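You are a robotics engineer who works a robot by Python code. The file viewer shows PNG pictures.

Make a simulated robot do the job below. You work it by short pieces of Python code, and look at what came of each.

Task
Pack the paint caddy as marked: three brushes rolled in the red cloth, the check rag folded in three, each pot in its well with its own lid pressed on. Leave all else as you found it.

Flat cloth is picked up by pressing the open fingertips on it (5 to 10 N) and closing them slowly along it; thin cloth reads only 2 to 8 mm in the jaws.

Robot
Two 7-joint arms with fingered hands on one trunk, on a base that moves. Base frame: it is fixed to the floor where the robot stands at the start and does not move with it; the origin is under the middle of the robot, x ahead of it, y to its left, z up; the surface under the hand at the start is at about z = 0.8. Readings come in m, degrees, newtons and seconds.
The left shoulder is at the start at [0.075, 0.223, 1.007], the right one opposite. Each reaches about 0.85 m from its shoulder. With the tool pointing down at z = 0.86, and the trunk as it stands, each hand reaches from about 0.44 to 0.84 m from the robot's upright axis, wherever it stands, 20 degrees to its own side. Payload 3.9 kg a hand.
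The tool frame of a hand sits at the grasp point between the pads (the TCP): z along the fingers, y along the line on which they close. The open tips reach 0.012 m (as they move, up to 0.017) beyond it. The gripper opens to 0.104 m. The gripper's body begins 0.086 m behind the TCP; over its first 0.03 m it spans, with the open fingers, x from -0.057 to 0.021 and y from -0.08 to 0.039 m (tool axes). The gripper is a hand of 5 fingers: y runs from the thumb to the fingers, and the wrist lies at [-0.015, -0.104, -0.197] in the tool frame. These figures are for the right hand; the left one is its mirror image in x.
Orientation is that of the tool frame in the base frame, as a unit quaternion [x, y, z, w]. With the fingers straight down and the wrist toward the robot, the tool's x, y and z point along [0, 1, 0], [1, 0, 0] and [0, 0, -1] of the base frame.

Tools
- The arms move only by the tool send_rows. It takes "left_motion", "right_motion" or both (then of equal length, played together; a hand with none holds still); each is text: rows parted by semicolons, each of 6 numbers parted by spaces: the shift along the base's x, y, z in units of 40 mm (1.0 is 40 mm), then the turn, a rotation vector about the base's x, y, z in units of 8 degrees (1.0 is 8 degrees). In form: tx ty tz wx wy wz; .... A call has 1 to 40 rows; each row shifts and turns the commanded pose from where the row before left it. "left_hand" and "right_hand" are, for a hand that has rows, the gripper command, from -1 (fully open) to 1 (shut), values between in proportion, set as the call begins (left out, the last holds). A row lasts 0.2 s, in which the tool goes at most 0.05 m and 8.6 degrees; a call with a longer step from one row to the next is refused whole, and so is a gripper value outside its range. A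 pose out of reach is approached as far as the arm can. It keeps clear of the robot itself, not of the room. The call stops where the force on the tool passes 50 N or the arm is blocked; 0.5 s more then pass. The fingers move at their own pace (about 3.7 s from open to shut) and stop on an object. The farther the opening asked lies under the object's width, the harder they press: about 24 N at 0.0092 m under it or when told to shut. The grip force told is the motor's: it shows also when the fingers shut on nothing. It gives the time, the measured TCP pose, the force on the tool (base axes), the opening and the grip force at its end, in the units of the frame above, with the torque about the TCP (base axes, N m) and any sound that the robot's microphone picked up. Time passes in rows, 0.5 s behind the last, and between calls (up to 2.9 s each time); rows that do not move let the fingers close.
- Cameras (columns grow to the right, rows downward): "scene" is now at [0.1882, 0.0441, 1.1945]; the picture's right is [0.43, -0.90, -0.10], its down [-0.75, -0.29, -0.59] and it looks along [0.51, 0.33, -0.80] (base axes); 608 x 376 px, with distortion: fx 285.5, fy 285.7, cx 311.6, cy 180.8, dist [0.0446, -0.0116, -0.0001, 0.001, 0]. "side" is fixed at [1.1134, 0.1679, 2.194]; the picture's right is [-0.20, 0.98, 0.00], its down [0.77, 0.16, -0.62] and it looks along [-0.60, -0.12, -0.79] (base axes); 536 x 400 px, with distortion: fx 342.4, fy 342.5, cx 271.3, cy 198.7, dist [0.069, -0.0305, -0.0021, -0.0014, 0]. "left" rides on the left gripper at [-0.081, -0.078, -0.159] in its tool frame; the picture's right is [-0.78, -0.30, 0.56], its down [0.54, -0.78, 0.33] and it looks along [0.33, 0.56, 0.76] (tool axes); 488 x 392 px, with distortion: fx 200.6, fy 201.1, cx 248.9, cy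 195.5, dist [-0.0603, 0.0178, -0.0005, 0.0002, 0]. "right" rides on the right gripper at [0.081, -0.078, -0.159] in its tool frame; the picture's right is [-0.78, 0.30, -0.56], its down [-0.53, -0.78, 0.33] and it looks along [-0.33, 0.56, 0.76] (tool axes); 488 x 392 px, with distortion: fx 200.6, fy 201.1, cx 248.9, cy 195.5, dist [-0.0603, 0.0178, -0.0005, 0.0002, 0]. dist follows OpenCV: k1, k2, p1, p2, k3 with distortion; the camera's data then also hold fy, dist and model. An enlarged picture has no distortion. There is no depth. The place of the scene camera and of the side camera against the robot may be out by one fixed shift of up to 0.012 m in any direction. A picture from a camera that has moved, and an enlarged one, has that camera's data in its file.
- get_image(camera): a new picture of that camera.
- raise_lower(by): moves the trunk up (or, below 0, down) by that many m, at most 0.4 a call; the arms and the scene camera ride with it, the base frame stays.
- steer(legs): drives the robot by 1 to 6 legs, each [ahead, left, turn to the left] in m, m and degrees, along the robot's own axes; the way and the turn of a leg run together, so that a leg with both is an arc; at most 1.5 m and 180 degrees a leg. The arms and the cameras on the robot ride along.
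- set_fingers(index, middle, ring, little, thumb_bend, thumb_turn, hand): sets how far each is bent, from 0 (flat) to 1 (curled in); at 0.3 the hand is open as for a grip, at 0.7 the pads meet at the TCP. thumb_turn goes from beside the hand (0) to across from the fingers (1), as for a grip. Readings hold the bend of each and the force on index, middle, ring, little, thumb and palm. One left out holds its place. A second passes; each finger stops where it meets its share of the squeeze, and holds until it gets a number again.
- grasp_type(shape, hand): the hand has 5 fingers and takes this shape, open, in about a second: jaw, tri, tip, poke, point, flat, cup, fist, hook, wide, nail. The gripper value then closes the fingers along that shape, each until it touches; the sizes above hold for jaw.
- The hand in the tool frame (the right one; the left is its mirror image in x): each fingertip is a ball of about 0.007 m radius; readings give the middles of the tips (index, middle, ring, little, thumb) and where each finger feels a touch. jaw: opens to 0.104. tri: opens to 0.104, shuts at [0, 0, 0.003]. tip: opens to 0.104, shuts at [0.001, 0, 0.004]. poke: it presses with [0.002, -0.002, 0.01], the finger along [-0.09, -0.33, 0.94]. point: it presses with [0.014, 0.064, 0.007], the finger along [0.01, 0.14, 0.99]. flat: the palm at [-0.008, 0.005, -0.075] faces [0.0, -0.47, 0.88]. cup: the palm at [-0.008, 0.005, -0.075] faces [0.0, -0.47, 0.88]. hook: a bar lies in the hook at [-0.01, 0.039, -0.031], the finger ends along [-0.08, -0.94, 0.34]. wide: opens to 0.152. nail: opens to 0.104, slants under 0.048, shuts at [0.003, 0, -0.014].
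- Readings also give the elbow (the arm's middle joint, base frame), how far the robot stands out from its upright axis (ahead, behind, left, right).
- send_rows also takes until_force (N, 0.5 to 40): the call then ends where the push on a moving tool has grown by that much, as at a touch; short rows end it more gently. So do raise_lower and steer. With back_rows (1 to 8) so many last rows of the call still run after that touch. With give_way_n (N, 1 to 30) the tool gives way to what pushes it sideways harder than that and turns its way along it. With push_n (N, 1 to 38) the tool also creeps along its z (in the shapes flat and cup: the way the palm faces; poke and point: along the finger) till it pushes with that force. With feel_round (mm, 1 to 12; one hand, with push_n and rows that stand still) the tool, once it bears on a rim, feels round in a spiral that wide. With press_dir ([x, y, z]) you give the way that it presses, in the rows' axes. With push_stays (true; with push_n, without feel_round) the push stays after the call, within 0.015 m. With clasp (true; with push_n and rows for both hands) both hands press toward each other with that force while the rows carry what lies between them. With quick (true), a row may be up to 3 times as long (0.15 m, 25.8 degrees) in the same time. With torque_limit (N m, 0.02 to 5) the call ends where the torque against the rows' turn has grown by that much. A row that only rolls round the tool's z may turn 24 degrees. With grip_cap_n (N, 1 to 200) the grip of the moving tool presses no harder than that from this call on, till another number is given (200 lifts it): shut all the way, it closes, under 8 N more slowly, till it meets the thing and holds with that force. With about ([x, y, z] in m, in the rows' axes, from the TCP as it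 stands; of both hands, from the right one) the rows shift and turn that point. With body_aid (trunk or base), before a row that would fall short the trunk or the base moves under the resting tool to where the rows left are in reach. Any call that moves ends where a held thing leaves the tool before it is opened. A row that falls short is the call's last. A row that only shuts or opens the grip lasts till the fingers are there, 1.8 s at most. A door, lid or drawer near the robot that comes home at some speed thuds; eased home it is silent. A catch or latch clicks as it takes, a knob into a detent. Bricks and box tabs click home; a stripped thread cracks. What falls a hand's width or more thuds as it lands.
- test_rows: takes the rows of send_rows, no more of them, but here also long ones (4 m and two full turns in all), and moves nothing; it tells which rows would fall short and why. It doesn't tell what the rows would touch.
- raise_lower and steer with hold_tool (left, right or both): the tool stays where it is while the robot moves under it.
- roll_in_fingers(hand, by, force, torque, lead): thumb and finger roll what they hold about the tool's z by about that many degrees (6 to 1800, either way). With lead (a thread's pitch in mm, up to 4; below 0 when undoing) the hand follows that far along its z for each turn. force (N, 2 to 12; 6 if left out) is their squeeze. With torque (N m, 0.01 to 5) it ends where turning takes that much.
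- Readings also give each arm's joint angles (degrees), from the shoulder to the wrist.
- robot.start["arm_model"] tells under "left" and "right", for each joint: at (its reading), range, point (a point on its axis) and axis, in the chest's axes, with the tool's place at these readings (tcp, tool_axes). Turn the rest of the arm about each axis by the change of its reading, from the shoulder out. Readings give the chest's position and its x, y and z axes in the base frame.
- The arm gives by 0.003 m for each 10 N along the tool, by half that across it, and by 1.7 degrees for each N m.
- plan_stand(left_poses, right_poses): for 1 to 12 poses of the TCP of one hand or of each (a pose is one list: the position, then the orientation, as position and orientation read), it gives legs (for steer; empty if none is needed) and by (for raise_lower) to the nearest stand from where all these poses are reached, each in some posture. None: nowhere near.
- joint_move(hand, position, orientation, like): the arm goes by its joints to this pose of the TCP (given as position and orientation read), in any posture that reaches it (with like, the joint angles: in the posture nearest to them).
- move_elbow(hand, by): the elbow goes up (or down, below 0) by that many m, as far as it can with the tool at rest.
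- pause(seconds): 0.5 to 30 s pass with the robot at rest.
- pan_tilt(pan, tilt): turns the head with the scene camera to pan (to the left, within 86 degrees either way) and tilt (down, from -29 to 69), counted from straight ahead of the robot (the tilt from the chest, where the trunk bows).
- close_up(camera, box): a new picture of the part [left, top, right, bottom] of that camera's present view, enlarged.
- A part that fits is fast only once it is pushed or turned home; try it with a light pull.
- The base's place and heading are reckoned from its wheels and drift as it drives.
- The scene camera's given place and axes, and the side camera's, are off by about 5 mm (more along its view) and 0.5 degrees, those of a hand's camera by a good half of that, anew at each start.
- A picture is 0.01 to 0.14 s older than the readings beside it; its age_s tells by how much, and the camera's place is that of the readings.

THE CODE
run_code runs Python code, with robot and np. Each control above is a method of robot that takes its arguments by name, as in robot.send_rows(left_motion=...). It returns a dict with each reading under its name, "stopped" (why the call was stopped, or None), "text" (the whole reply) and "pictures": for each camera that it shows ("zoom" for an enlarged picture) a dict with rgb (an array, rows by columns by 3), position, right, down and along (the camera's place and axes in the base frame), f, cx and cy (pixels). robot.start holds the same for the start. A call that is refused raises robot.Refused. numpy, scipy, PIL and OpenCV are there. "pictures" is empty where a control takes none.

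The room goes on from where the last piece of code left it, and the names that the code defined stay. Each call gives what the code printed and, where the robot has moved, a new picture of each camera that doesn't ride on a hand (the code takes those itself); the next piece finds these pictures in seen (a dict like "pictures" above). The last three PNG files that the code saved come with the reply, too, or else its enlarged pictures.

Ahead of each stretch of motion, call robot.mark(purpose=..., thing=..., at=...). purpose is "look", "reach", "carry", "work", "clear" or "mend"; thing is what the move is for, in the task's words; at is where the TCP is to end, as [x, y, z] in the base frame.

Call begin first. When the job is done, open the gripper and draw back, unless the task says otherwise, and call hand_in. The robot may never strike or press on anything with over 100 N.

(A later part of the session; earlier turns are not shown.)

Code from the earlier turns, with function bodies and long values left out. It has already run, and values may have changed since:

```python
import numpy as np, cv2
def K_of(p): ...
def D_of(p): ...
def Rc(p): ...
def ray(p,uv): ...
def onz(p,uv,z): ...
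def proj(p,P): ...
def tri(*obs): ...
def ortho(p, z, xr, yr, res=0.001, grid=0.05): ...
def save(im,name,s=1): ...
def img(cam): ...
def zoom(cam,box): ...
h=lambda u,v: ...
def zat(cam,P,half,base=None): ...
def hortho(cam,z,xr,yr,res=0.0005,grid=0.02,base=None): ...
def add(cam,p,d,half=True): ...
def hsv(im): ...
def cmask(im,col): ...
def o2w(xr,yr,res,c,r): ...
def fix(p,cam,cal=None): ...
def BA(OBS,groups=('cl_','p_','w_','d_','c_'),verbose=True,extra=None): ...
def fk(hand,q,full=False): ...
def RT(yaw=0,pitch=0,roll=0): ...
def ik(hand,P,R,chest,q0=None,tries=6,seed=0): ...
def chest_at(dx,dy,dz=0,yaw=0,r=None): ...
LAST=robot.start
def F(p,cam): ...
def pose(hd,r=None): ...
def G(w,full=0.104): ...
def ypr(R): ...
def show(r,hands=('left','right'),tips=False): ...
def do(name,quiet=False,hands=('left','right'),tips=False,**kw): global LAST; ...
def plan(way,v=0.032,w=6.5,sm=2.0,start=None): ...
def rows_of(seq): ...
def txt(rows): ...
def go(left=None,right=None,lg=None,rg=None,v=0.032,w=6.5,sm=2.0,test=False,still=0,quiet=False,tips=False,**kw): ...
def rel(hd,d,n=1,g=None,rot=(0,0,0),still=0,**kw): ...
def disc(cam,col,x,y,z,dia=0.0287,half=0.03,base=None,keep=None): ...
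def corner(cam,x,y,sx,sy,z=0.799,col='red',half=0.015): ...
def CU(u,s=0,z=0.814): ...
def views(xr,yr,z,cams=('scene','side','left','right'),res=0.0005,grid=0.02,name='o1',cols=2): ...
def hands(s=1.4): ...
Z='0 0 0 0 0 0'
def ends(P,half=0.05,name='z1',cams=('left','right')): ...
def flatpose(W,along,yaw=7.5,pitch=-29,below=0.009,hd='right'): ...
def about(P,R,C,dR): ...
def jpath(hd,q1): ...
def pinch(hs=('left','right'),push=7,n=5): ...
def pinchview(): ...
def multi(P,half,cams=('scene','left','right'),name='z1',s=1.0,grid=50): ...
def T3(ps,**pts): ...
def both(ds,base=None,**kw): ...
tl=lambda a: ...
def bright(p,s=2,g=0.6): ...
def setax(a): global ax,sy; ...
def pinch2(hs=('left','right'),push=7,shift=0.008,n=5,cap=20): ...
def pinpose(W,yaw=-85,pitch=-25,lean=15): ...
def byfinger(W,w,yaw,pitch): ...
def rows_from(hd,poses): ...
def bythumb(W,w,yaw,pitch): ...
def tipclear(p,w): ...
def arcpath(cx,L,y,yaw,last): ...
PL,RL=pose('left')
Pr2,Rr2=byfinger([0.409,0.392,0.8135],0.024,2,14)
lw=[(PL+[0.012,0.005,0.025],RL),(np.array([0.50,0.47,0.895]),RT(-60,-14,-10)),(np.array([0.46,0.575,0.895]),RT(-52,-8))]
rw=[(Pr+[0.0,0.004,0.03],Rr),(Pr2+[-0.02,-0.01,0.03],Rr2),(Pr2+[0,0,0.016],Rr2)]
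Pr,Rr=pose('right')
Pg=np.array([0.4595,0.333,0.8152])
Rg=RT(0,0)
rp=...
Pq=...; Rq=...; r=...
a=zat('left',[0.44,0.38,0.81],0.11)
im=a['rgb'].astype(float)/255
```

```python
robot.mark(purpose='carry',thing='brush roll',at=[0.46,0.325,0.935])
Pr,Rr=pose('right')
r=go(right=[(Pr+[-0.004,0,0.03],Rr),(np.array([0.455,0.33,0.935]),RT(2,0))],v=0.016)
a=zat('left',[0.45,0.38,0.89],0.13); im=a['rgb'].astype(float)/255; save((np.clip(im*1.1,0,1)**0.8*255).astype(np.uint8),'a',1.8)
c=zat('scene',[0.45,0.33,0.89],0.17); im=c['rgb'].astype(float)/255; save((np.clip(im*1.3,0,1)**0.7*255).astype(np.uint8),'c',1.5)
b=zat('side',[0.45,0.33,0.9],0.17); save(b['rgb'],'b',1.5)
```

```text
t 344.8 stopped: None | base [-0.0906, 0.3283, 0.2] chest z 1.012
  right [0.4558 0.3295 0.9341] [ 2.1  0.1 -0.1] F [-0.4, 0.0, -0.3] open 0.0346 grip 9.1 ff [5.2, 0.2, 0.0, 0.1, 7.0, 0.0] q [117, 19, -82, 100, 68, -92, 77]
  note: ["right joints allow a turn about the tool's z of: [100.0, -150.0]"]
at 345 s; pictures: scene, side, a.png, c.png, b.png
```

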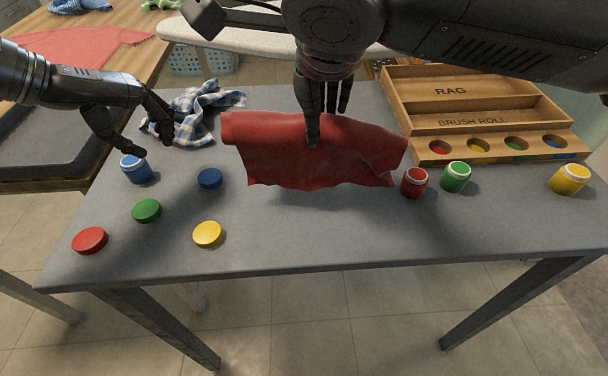

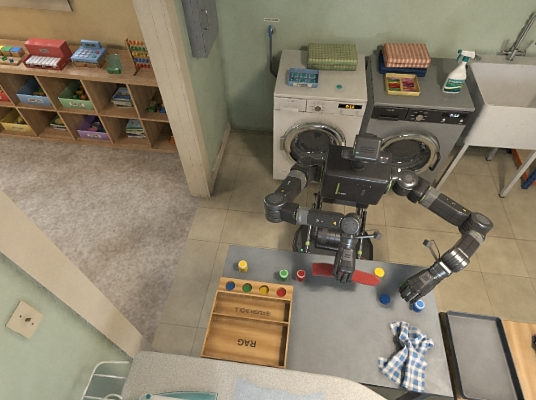

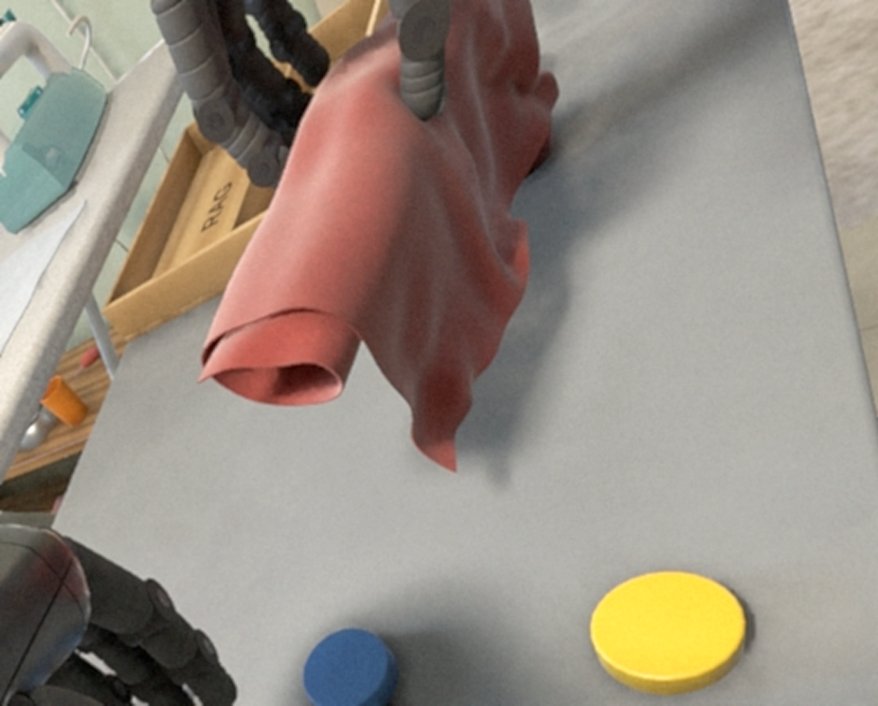

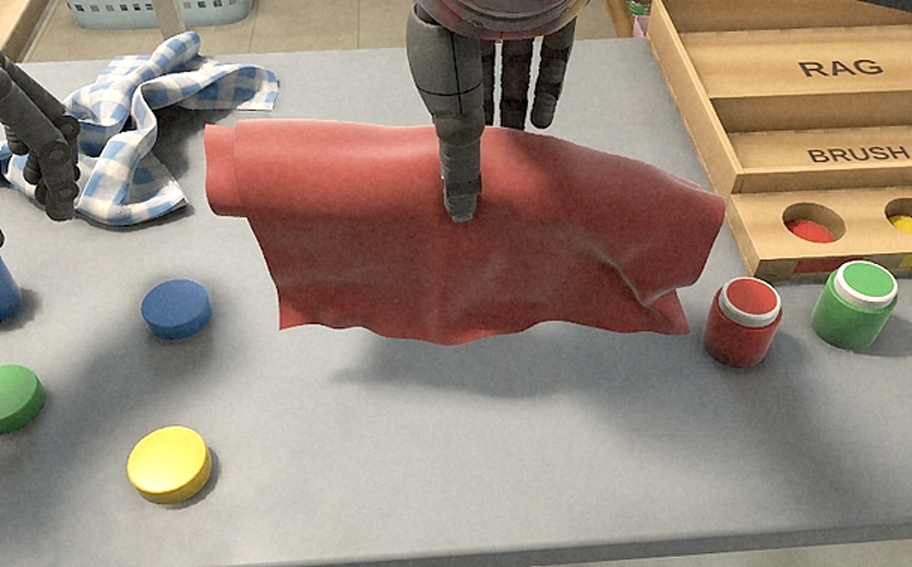

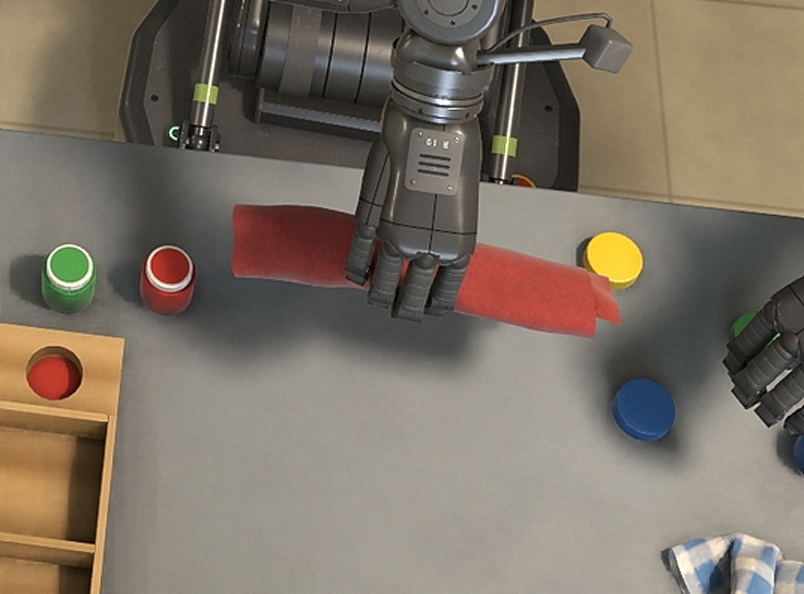

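```python
robot.mark(purpose='carry',thing='brush roll',at=[0.575,0.33,0.935])
r=do('steer',legs=[[0.12,0,0]])
views((0.46,0.88),(-0.22,0.22),0.837,cams=('scene','side'),res=0.0006,name='o1',cols=2)
b=zat('side',[0.66,0.0,0.83],0.21); save(b['rgb'],'b',1.8)
```

```text
t 347.4 stopped: None | base [0.033, 0.3301, -0.0] chest z 1.0121
  left [0.5783 0.5757 0.8927] [-52.2  -8.1  -0.4] F [-0.1, 0.3, -0.2] open 0.0241 grip 0.2 ff [0.0, 0.0, 0.1, 0.1, 0.1, 0.0] q [89, 63, -57, 101, 100, -67, -17]
  right [0.574  0.3306 0.9346] [ 2.1  0.  -0.2] F [-0.6, 0.1, 0.0] open 0.0346 grip 9.3 ff [5.2, 0.2, 0.1, 0.1, 7.0, 0.0] q [117, 19, -82, 100, 68, -92, 77]
at 349 s; pictures: scene, side, o1.png, b.png
```

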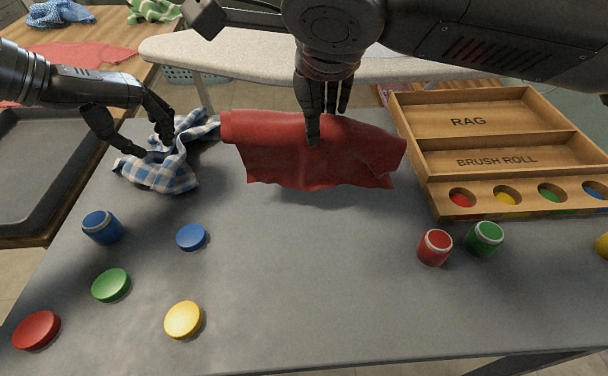

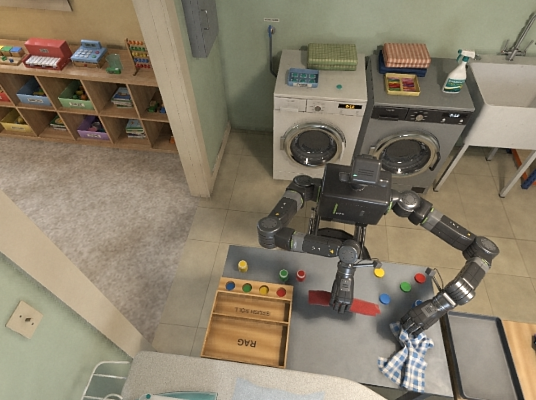

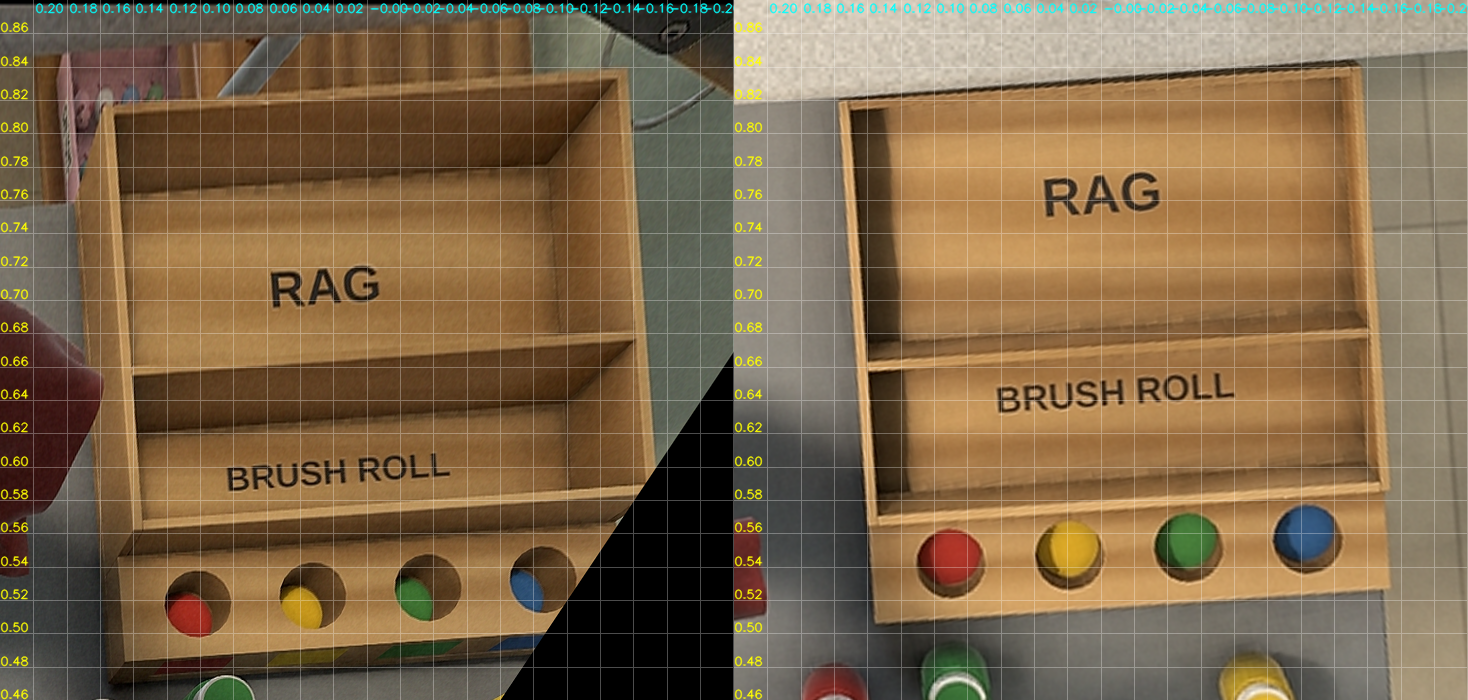

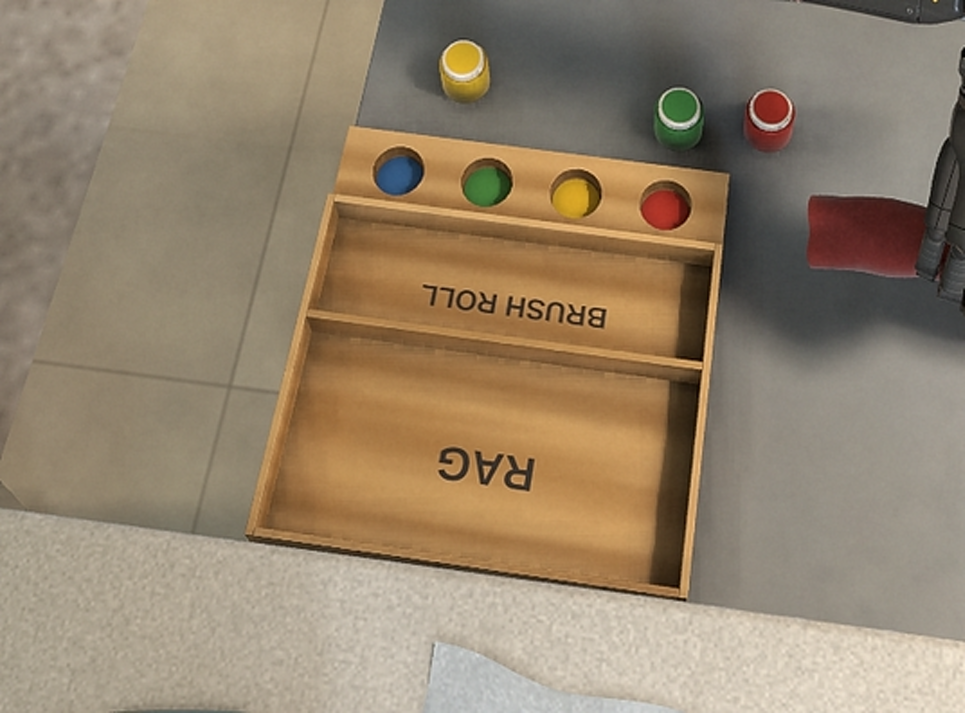

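```python
Rp=RT(6.5,0)
rw=[(np.array([0.63,0.16,0.955]),RT(5,-3)),(np.array([0.705,0.005,0.95]),RT(6.5,-6)),(np.array([0.714,-0.008,0.925]),RT(6.5,-6)),(np.array([0.710,-0.008,0.892]),RT(6.5,-5))]
rw2=[(np.array([0.685,-0.010,0.875]),RT(6.5,-3)),(np.array([0.640,-0.013,0.862]),RT(6.5,-1)),(np.array([0.621,-0.014,0.852]),Rp)]
t=go(right=rw+rw2,test=True,v=0.026,w=4)
if 'every row is in reach' in str(t):
    robot.mark(purpose='carry',thing='brush roll',at=[0.621,-0.014,0.835])
    r=go(right=rw,v=0.028,w=4,quiet=True)
    r=go(right=rw2,v=0.013,w=4)
    b=zat('side',[0.63,0.0,0.84],0.19); save(b['rgb'],'b',1.8)
    pr=img('right'); save(pr['rgb'],'r',2)
    c=zat('scene',[0.62,0.02,0.84],0.16); im=c['rgb'].astype(float)/255; save((np.clip(im*1.2,0,1)**0.8*255).astype(np.uint8),'c',1.5)
```

```text
22 rows: every row is in reach
right fingertips at the last pose, as now bent (base frame): [[0.643, -0.006, 0.848], [0.643, -0.023, 0.848], [0.642, -0.04, 0.851], [0.644, -0.055, 0.864], [0.591, -0.017, 0.849]]
t 355.0 stopped: None | base [0.033, 0.3301, -0.0] chest z 1.0126
  right [ 0.6205 -0.0144  0.8525] [6.3 0.2 0.4] F [-0.1, 0.1, -0.2] open 0.0344 grip 9.1 ff [5.4, 0.2, 0.0, 0.0, 6.8, 0.0] q [101, 66, -78, 99, 74, -66, 29]
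  note: ["right joints allow a turn about the tool's z of: [160.0, -110.0]"]
at 355 s; pictures: scene, side, b.png, r.png, c.png
```

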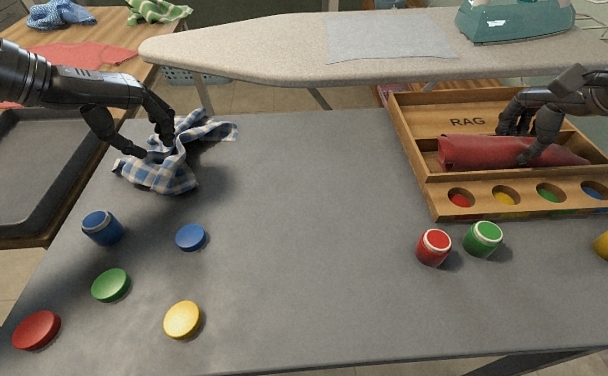

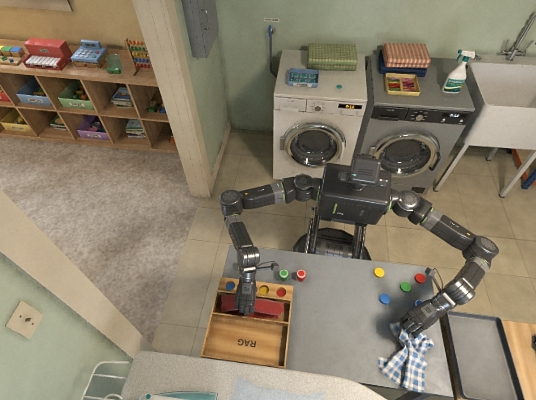

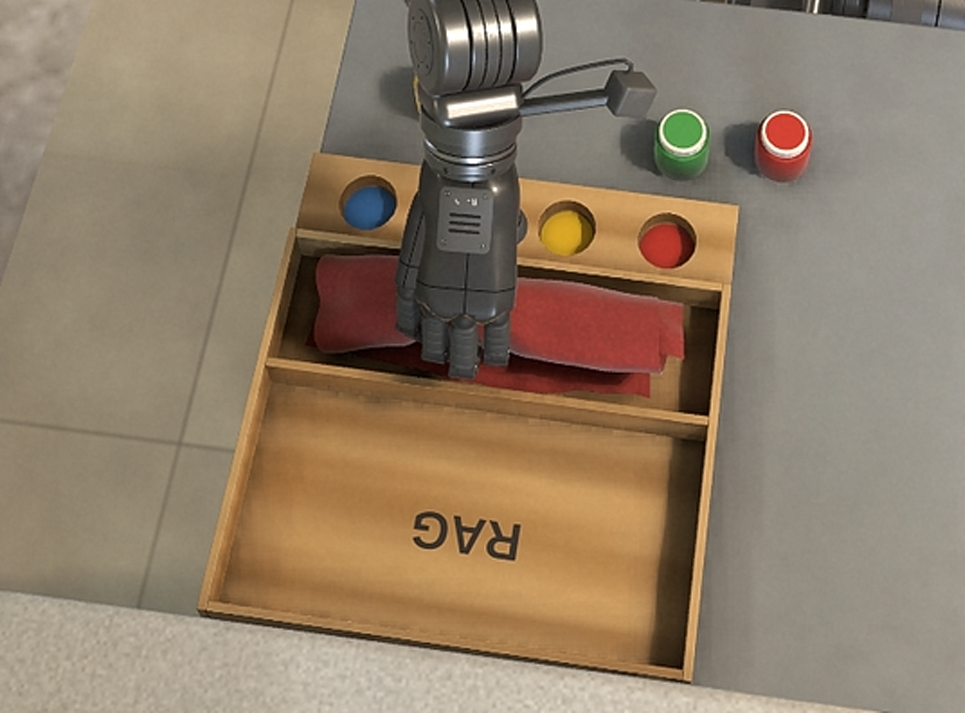

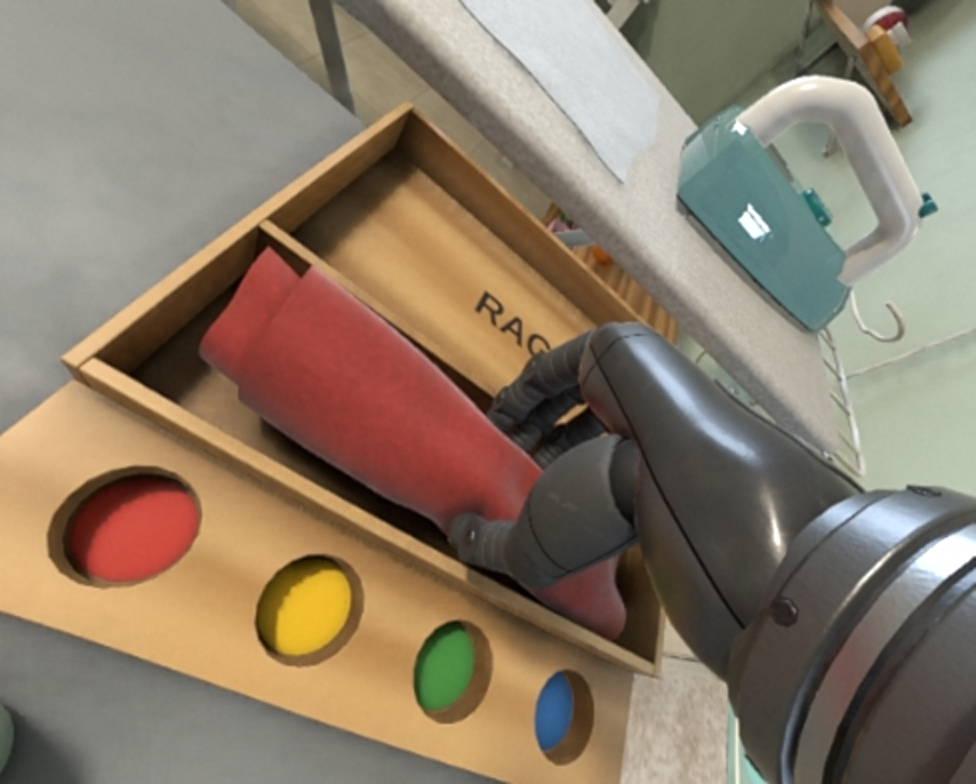

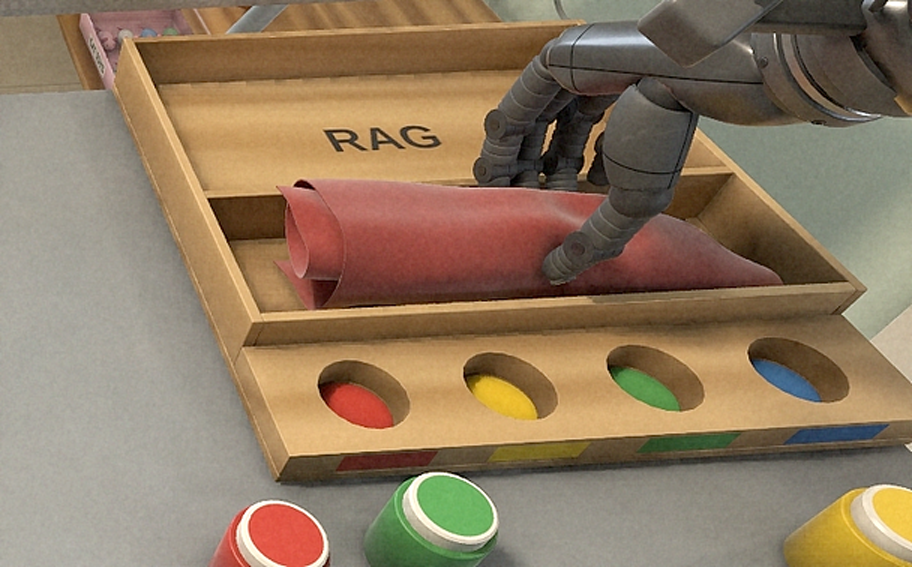

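```python
r=go(right=[(np.array([0.6235,-0.0135,0.842]),Rp),(np.array([0.6245,-0.013,0.834]),Rp)],v=0.006,until_force=1.5)
Pq,Rq=pose('right'); print(np.round(Pq+Rq.apply(np.array(LAST['right_fingertips'])),4))
a=zat('right',[0.615,-0.012,0.832],0.055); im=a['rgb'].astype(float)/255; save((np.clip(im*1.2,0,1)**0.8*255).astype(np.uint8),'a',1.8)
c=zat('scene',[0.62,0.0,0.835],0.10); im=c['rgb'].astype(float)/255; save((np.clip(im*1.2,0,1)**0.8*255).astype(np.uint8),'c',1.5)
```

```text
t 356.8 stopped: stopped in row 6 (right hand): the force on the tool changed by as much as was asked; the commanded pose now lies on the row's line, as far along as the tool got | base [0.033, 0.3301, -0.0] chest z 1.0124
  right [ 0.624  -0.0133  0.8398] [ 6.8 -0.3 -0.3] F [-1.0, 0.0, 1.1] open 0.0344 grip 8.7 ff [5.2, 1.6, 0.0, 0.0, 6.8, 0.1] q [101, 66, -81, 99, 72, -64, 29]
  note: ["right joints allow a turn about the tool's z of: [170.0, -120.0]", "stopped in row 6 (right hand): the force on the tool changed by as much as was asked; the commanded pose now lies on the row's line, as far along as the tool got"]
[[ 0.6449 -0.005   0.8356]
 [ 0.645  -0.0216  0.8362]
 [ 0.6435 -0.0392  0.84  ]
 [ 0.6469 -0.0539  0.8518]
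 [ 0.5948 -0.0154  0.8364]]
at 357 s; pictures: scene, side, a.png, c.png
```

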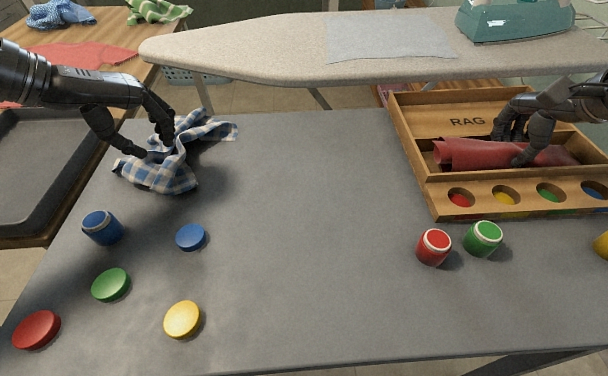

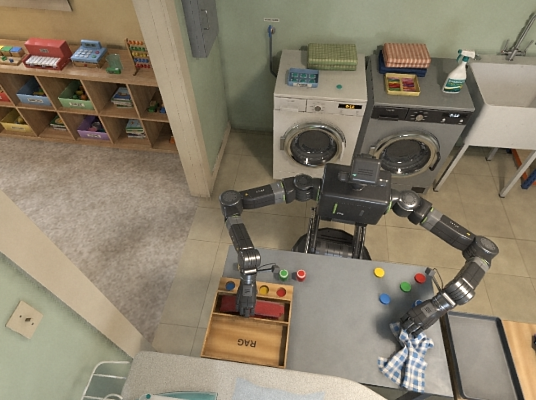

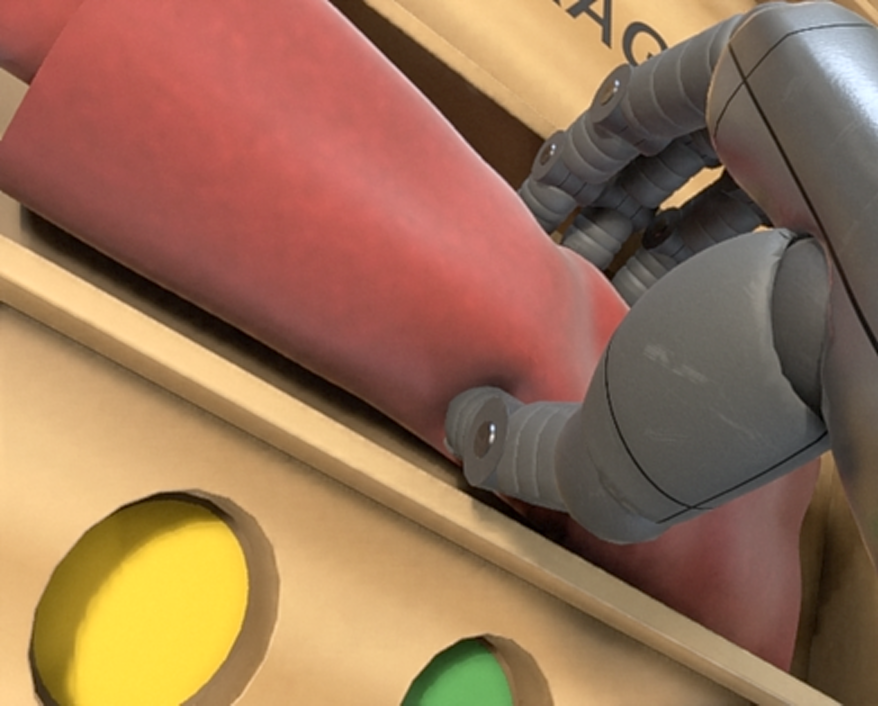

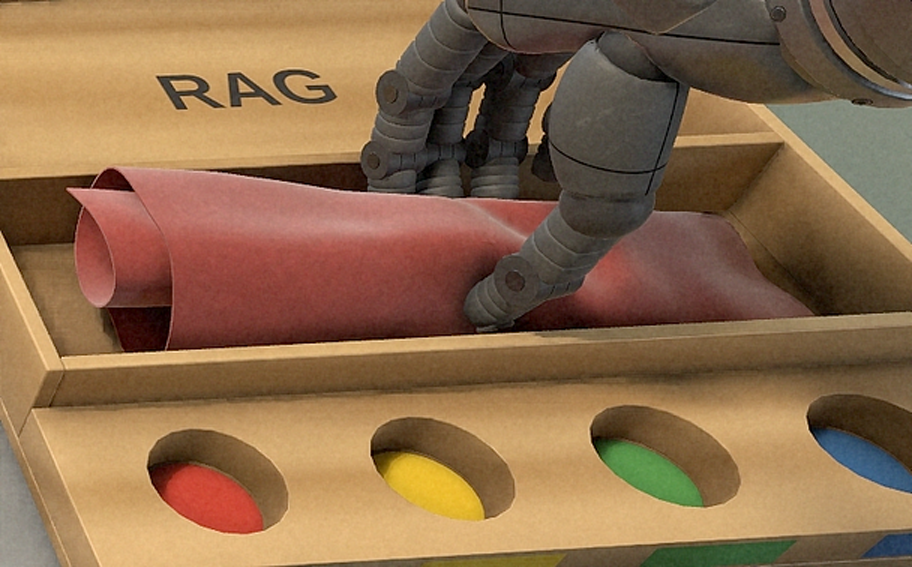

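```python
robot.mark(purpose='clear',thing='brush roll',at=[0.615,0.0,0.90])
Pr,Rr=pose('right'); u=np.array([np.cos(np.radians(6.5)),np.sin(np.radians(6.5)),0])
rp=[(Pr+u*dx+[0,0,dz],Rr) for dx,dz in ((-0.003,0.001),(-0.0052,0.002),(-0.0055,0.003),(-0.0055,0.003))]
r=do('send_rows',right_motion=rows_from('right',rp),right_hand=G(0.046))
c=zat('scene',[0.62,0.0,0.835],0.12); im=c['rgb'].astype(float)/255; save((np.clip(im*1.2,0,1)**0.8*255).astype(np.uint8),'c',1.5)
a=zat('right',[0.615,0.0,0.832],0.09); im=a['rgb'].astype(float)/255; save((np.clip(im*1.2,0,1)**0.8*255).astype(np.uint8),'a',1.8)
```

```text
t 357.9 stopped: None | base [0.033, 0.3301, -0.0] chest z 1.0124
  left [0.5787 0.5747 0.8926] [-52.2  -8.   -0.2] F [-0.2, 0.1, -0.4] open 0.0241 grip 0.0 ff [0.0, 0.1, 0.0, 0.1, 0.0, 0.1] q [88, 63, -57, 101, 100, -67, -17]
  right [ 0.6185 -0.0136  0.8427] [ 6.8 -0.1 -0.4] F [-0.1, 0.0, 0.2] open 0.0456 grip 0.2 ff [0.0, 0.0, 0.1, 0.1, 0.0, 0.0] q [101, 67, -80, 100, 73, -64, 29]
  note: ["right joints allow a turn about the tool's z of: [170.0, -120.0]"]
at 358 s; pictures: scene, side, c.png, a.png
```

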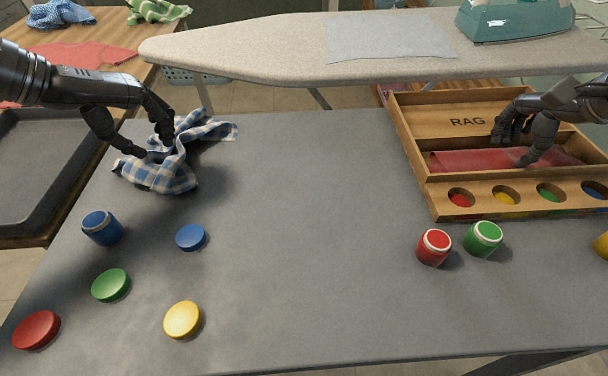

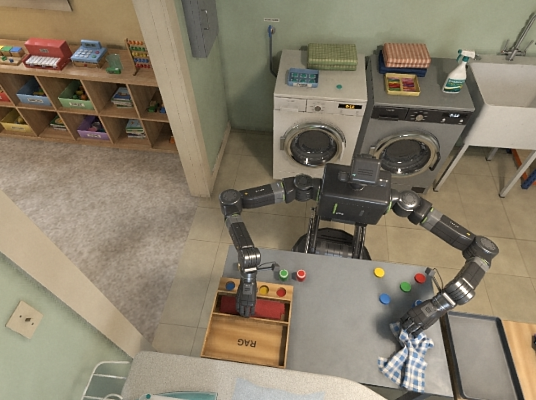

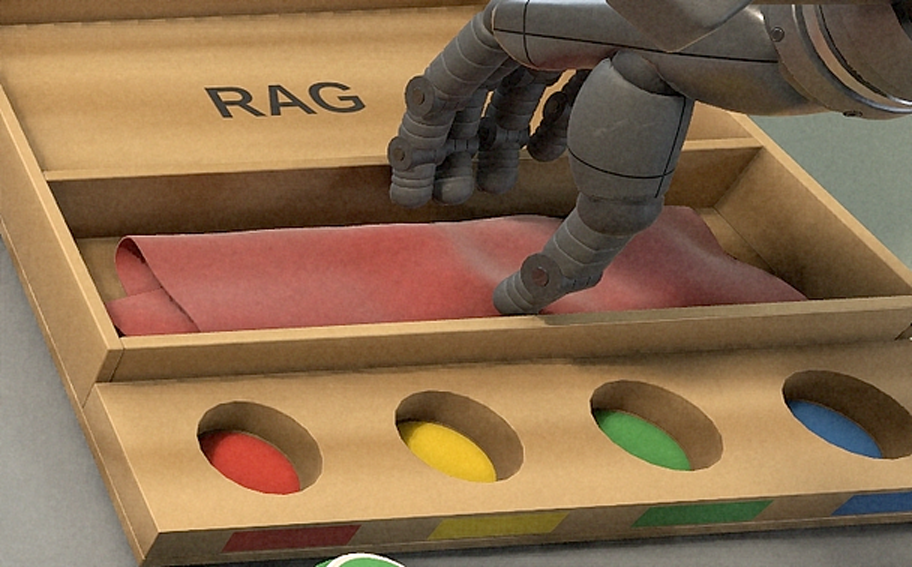

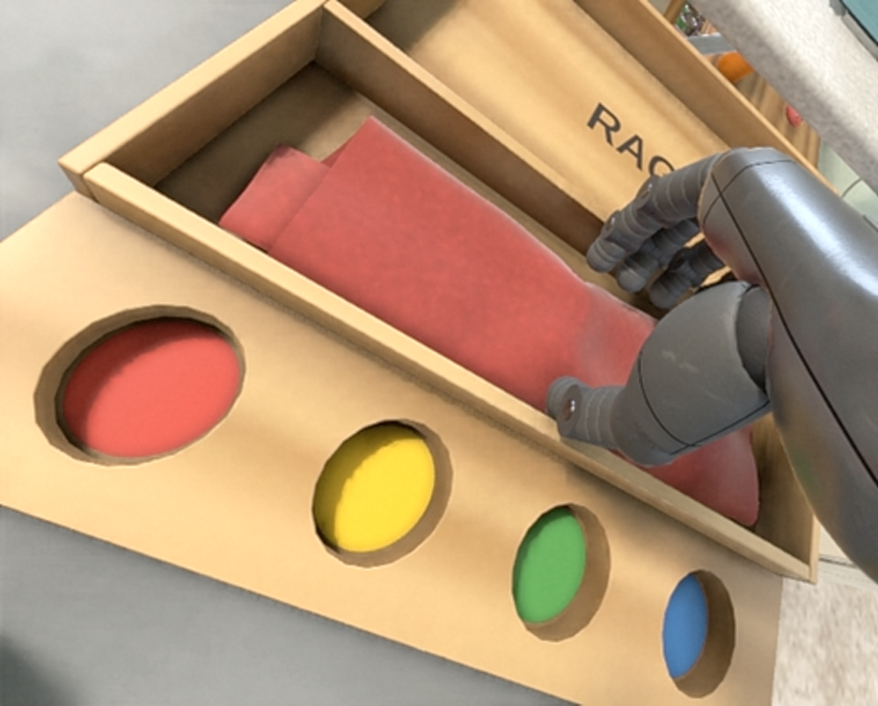

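```python
b=zat('side',[0.665,0.59,0.81],0.17); save(b['rgb'],'b',2)
c=zat('scene',[0.665,0.58,0.81],0.16); im=c['rgb'].astype(float)/255; save((np.clip(im*1.2,0,1)**0.8*255).astype(np.uint8),'c',1.8)
pl=img('left'); save(pl['rgb'],'l',2)
```

```text
at 358 s; pictures: b.png, c.png, l.png
```

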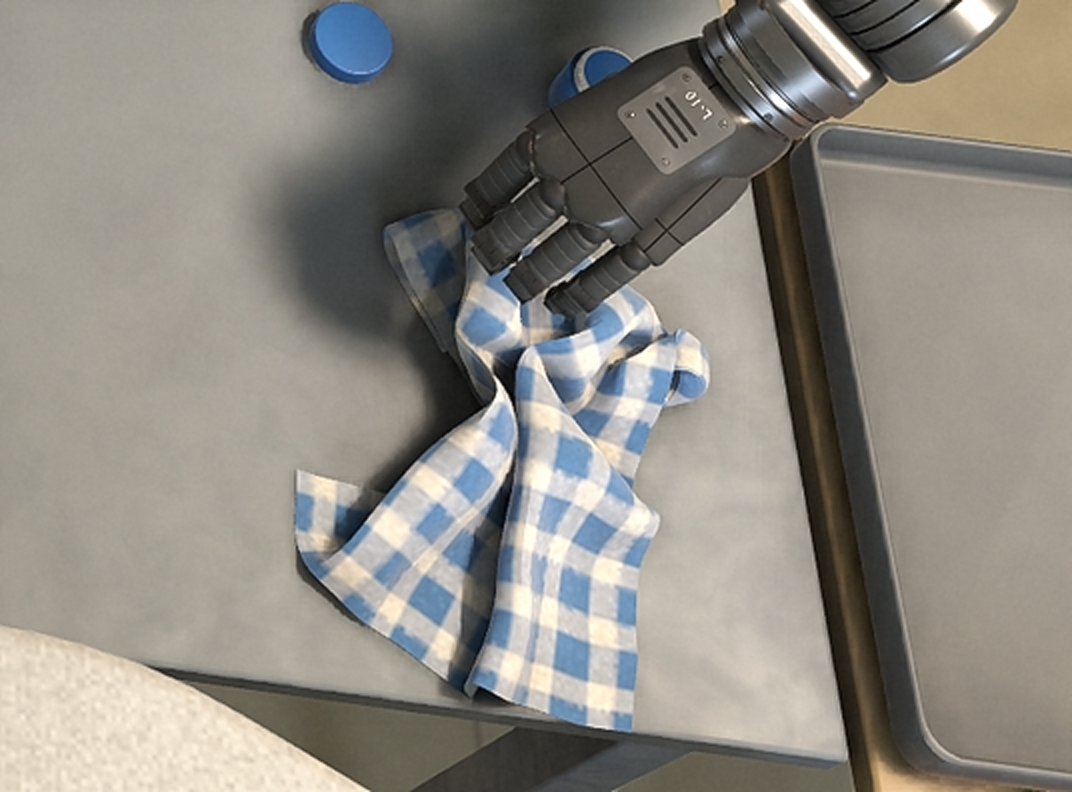

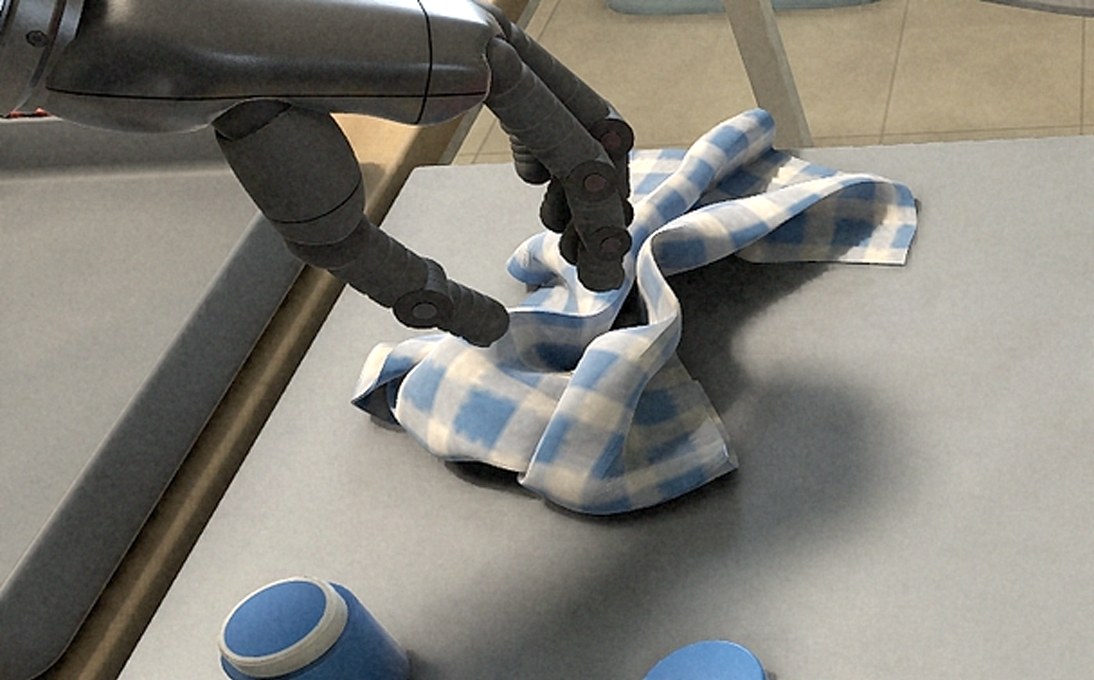

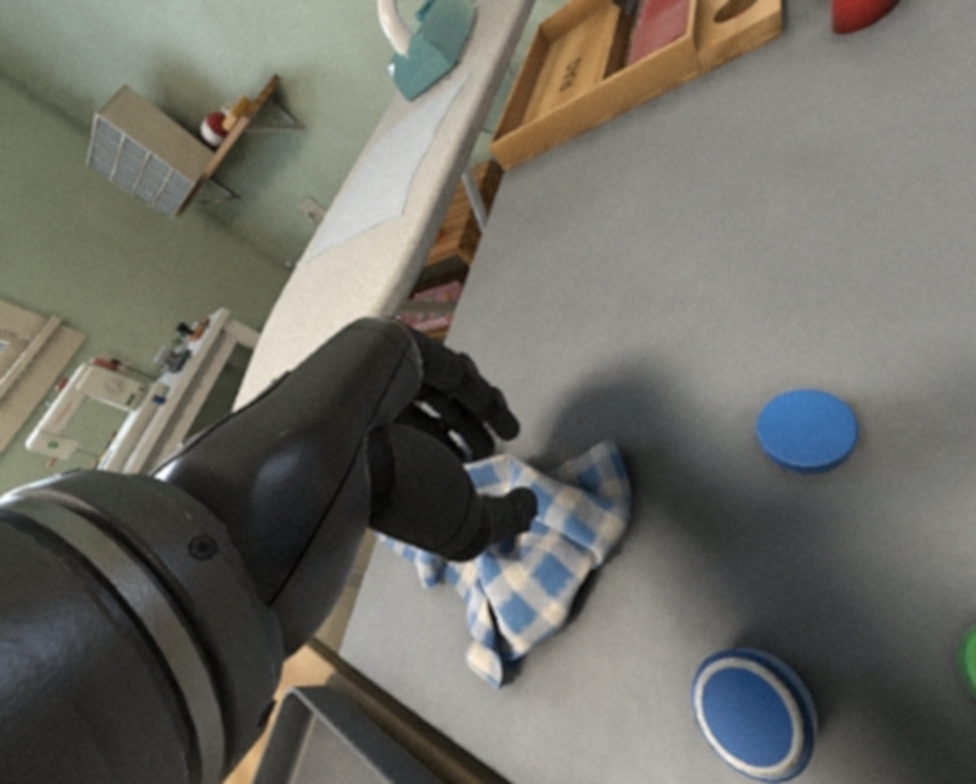

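```python
views((0.64,0.82),(0.44,0.72),0.802,cams=('scene','side'),res=0.0004,name='o1',cols=1)
ch=chest_at(0.028,0.3301,0,0.0); print(LAST['chest position'], ch[0] if isinstance(ch,tuple) else ch)
for yaw in (20,35,50,65):
    print('R',yaw,[round(ik('right',np.array(p),RT(yaw,pt),ch,np.array(LAST['right_joint angles']),3)[0],1) for p,pt in (([0.72,0.52,0.82],-20),([0.68,0.48,0.815],0),([0.70,0.50,0.815],0))])
for yaw in (-45,-25,0,20,40):
    print('L',yaw,[round(ik('left',np.array(p),RT(yaw,pt),ch,np.array(LAST['left_joint angles']),3)[0],1) for p,pt in (([0.76,0.63,0.815],0),)])
```

```text
[0.0686, 0.3284, 1.0124] [0.0636 0.3284 1.0124]
R 20 [np.float64(11.9), np.float64(13.7), np.float64(5.5)]
R 35 [np.float64(16.4), np.float64(16.0), np.float64(7.6)]
R 50 [np.float64(17.4), np.float64(16.0), np.float64(5.7)]
R 65 [np.float64(11.7), np.float64(13.1), np.float64(-8.8)]
L -45 [np.float64(28.6)]
L -25 [np.float64(48.4)]
L 0 [np.float64(50.3)]
L 20 [np.float64(42.0)]
L 40 [np.float64(31.6)]
at 358 s; pictures: o1.png
```

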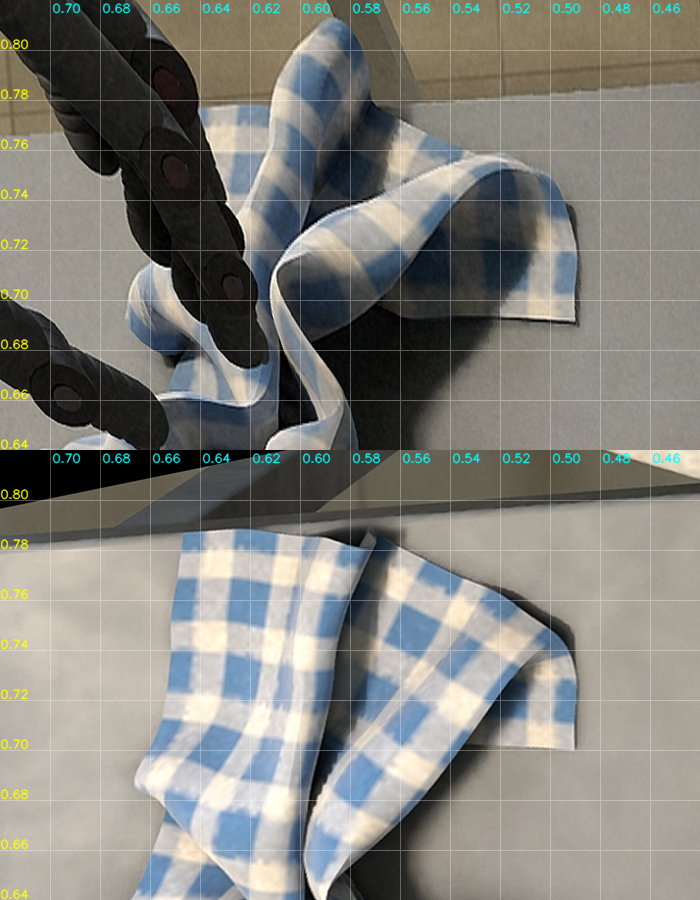

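```python
robot.mark(purpose='reach',thing='check rag',at=[0.68,0.475,0.845])
Pr,Rr=pose('right'); PL,RL=pose('left')
rw=[(Pr+[0.002,0.004,0.05],Rr),(np.array([0.63,0.24,0.915]),RT(25,-3)),(np.array([0.668,0.463,0.85]),RT(45,-2))]
lw=[(PL+[0.03,0.01,0.012],RT(-45,-7)),(np.array([0.69,0.615,0.90]),RT(-25,-3)),(np.array([0.748,0.630,0.858]),RT(-5,0))]
t=go(left=lw,right=rw,test=True,v=0.034,w=6)
if 'every row is in reach' in str(t):
    r=go(left=lw,right=rw,lg=G(0.026),rg=G(0.026),v=0.034,w=6,grip_cap_n=20)
    hands()
    b=zat('side',[0.62,-0.01,0.82],0.17); save(b['rgb'],'b',1.8)
    c=zat('scene',[0.615,0.07,0.815],0.085); im=c['rgb'].astype(float)/255; save((np.clip(im*1.3,0,1)**0.75*255).astype(np.uint8),'c',1.6)
```

```text
18 rows: every row is in reach
left fingertips at the last pose, as now bent (base frame): [[0.767, 0.623, 0.854], [0.768, 0.64, 0.854], [0.77, 0.657, 0.858], [0.773, 0.671, 0.87], [0.728, 0.632, 0.855]]
right fingertips at the last pose, as now bent (base frame): [[0.686, 0.49, 0.847], [0.697, 0.477, 0.847], [0.709, 0.465, 0.851], [0.72, 0.455, 0.863], [0.646, 0.442, 0.846]]
t 362.7 stopped: None | base [0.033, 0.3301, -0.0] chest z 1.0127
  left [0.7481 0.6305 0.8574] [-4.9 -0.2 -0.3] F [-0.1, 0.2, -0.2] open 0.0256 grip 0.0 ff [0.0, 0.0, 0.1, 0.0, 0.0, 0.1] q [98, 41, -69, 67, 67, -69, 19]
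  right [0.6681 0.4634 0.8502] [44.7 -1.9  0.2] F [-0.4, -0.1, 0.3] open 0.0252 grip 0.2 ff [0.0, 0.0, 0.0, 0.0, 0.1, 0.0] q [104, 1, -82, 62, 74, -60, 19]
  note: ["left joints allow a turn about the tool's z of: [50.0, -90.0]", "right joints allow a turn about the tool's z of: [70.0, -40.0]"]
at 363 s; pictures: scene, side, h.png, b.png, c.png
```

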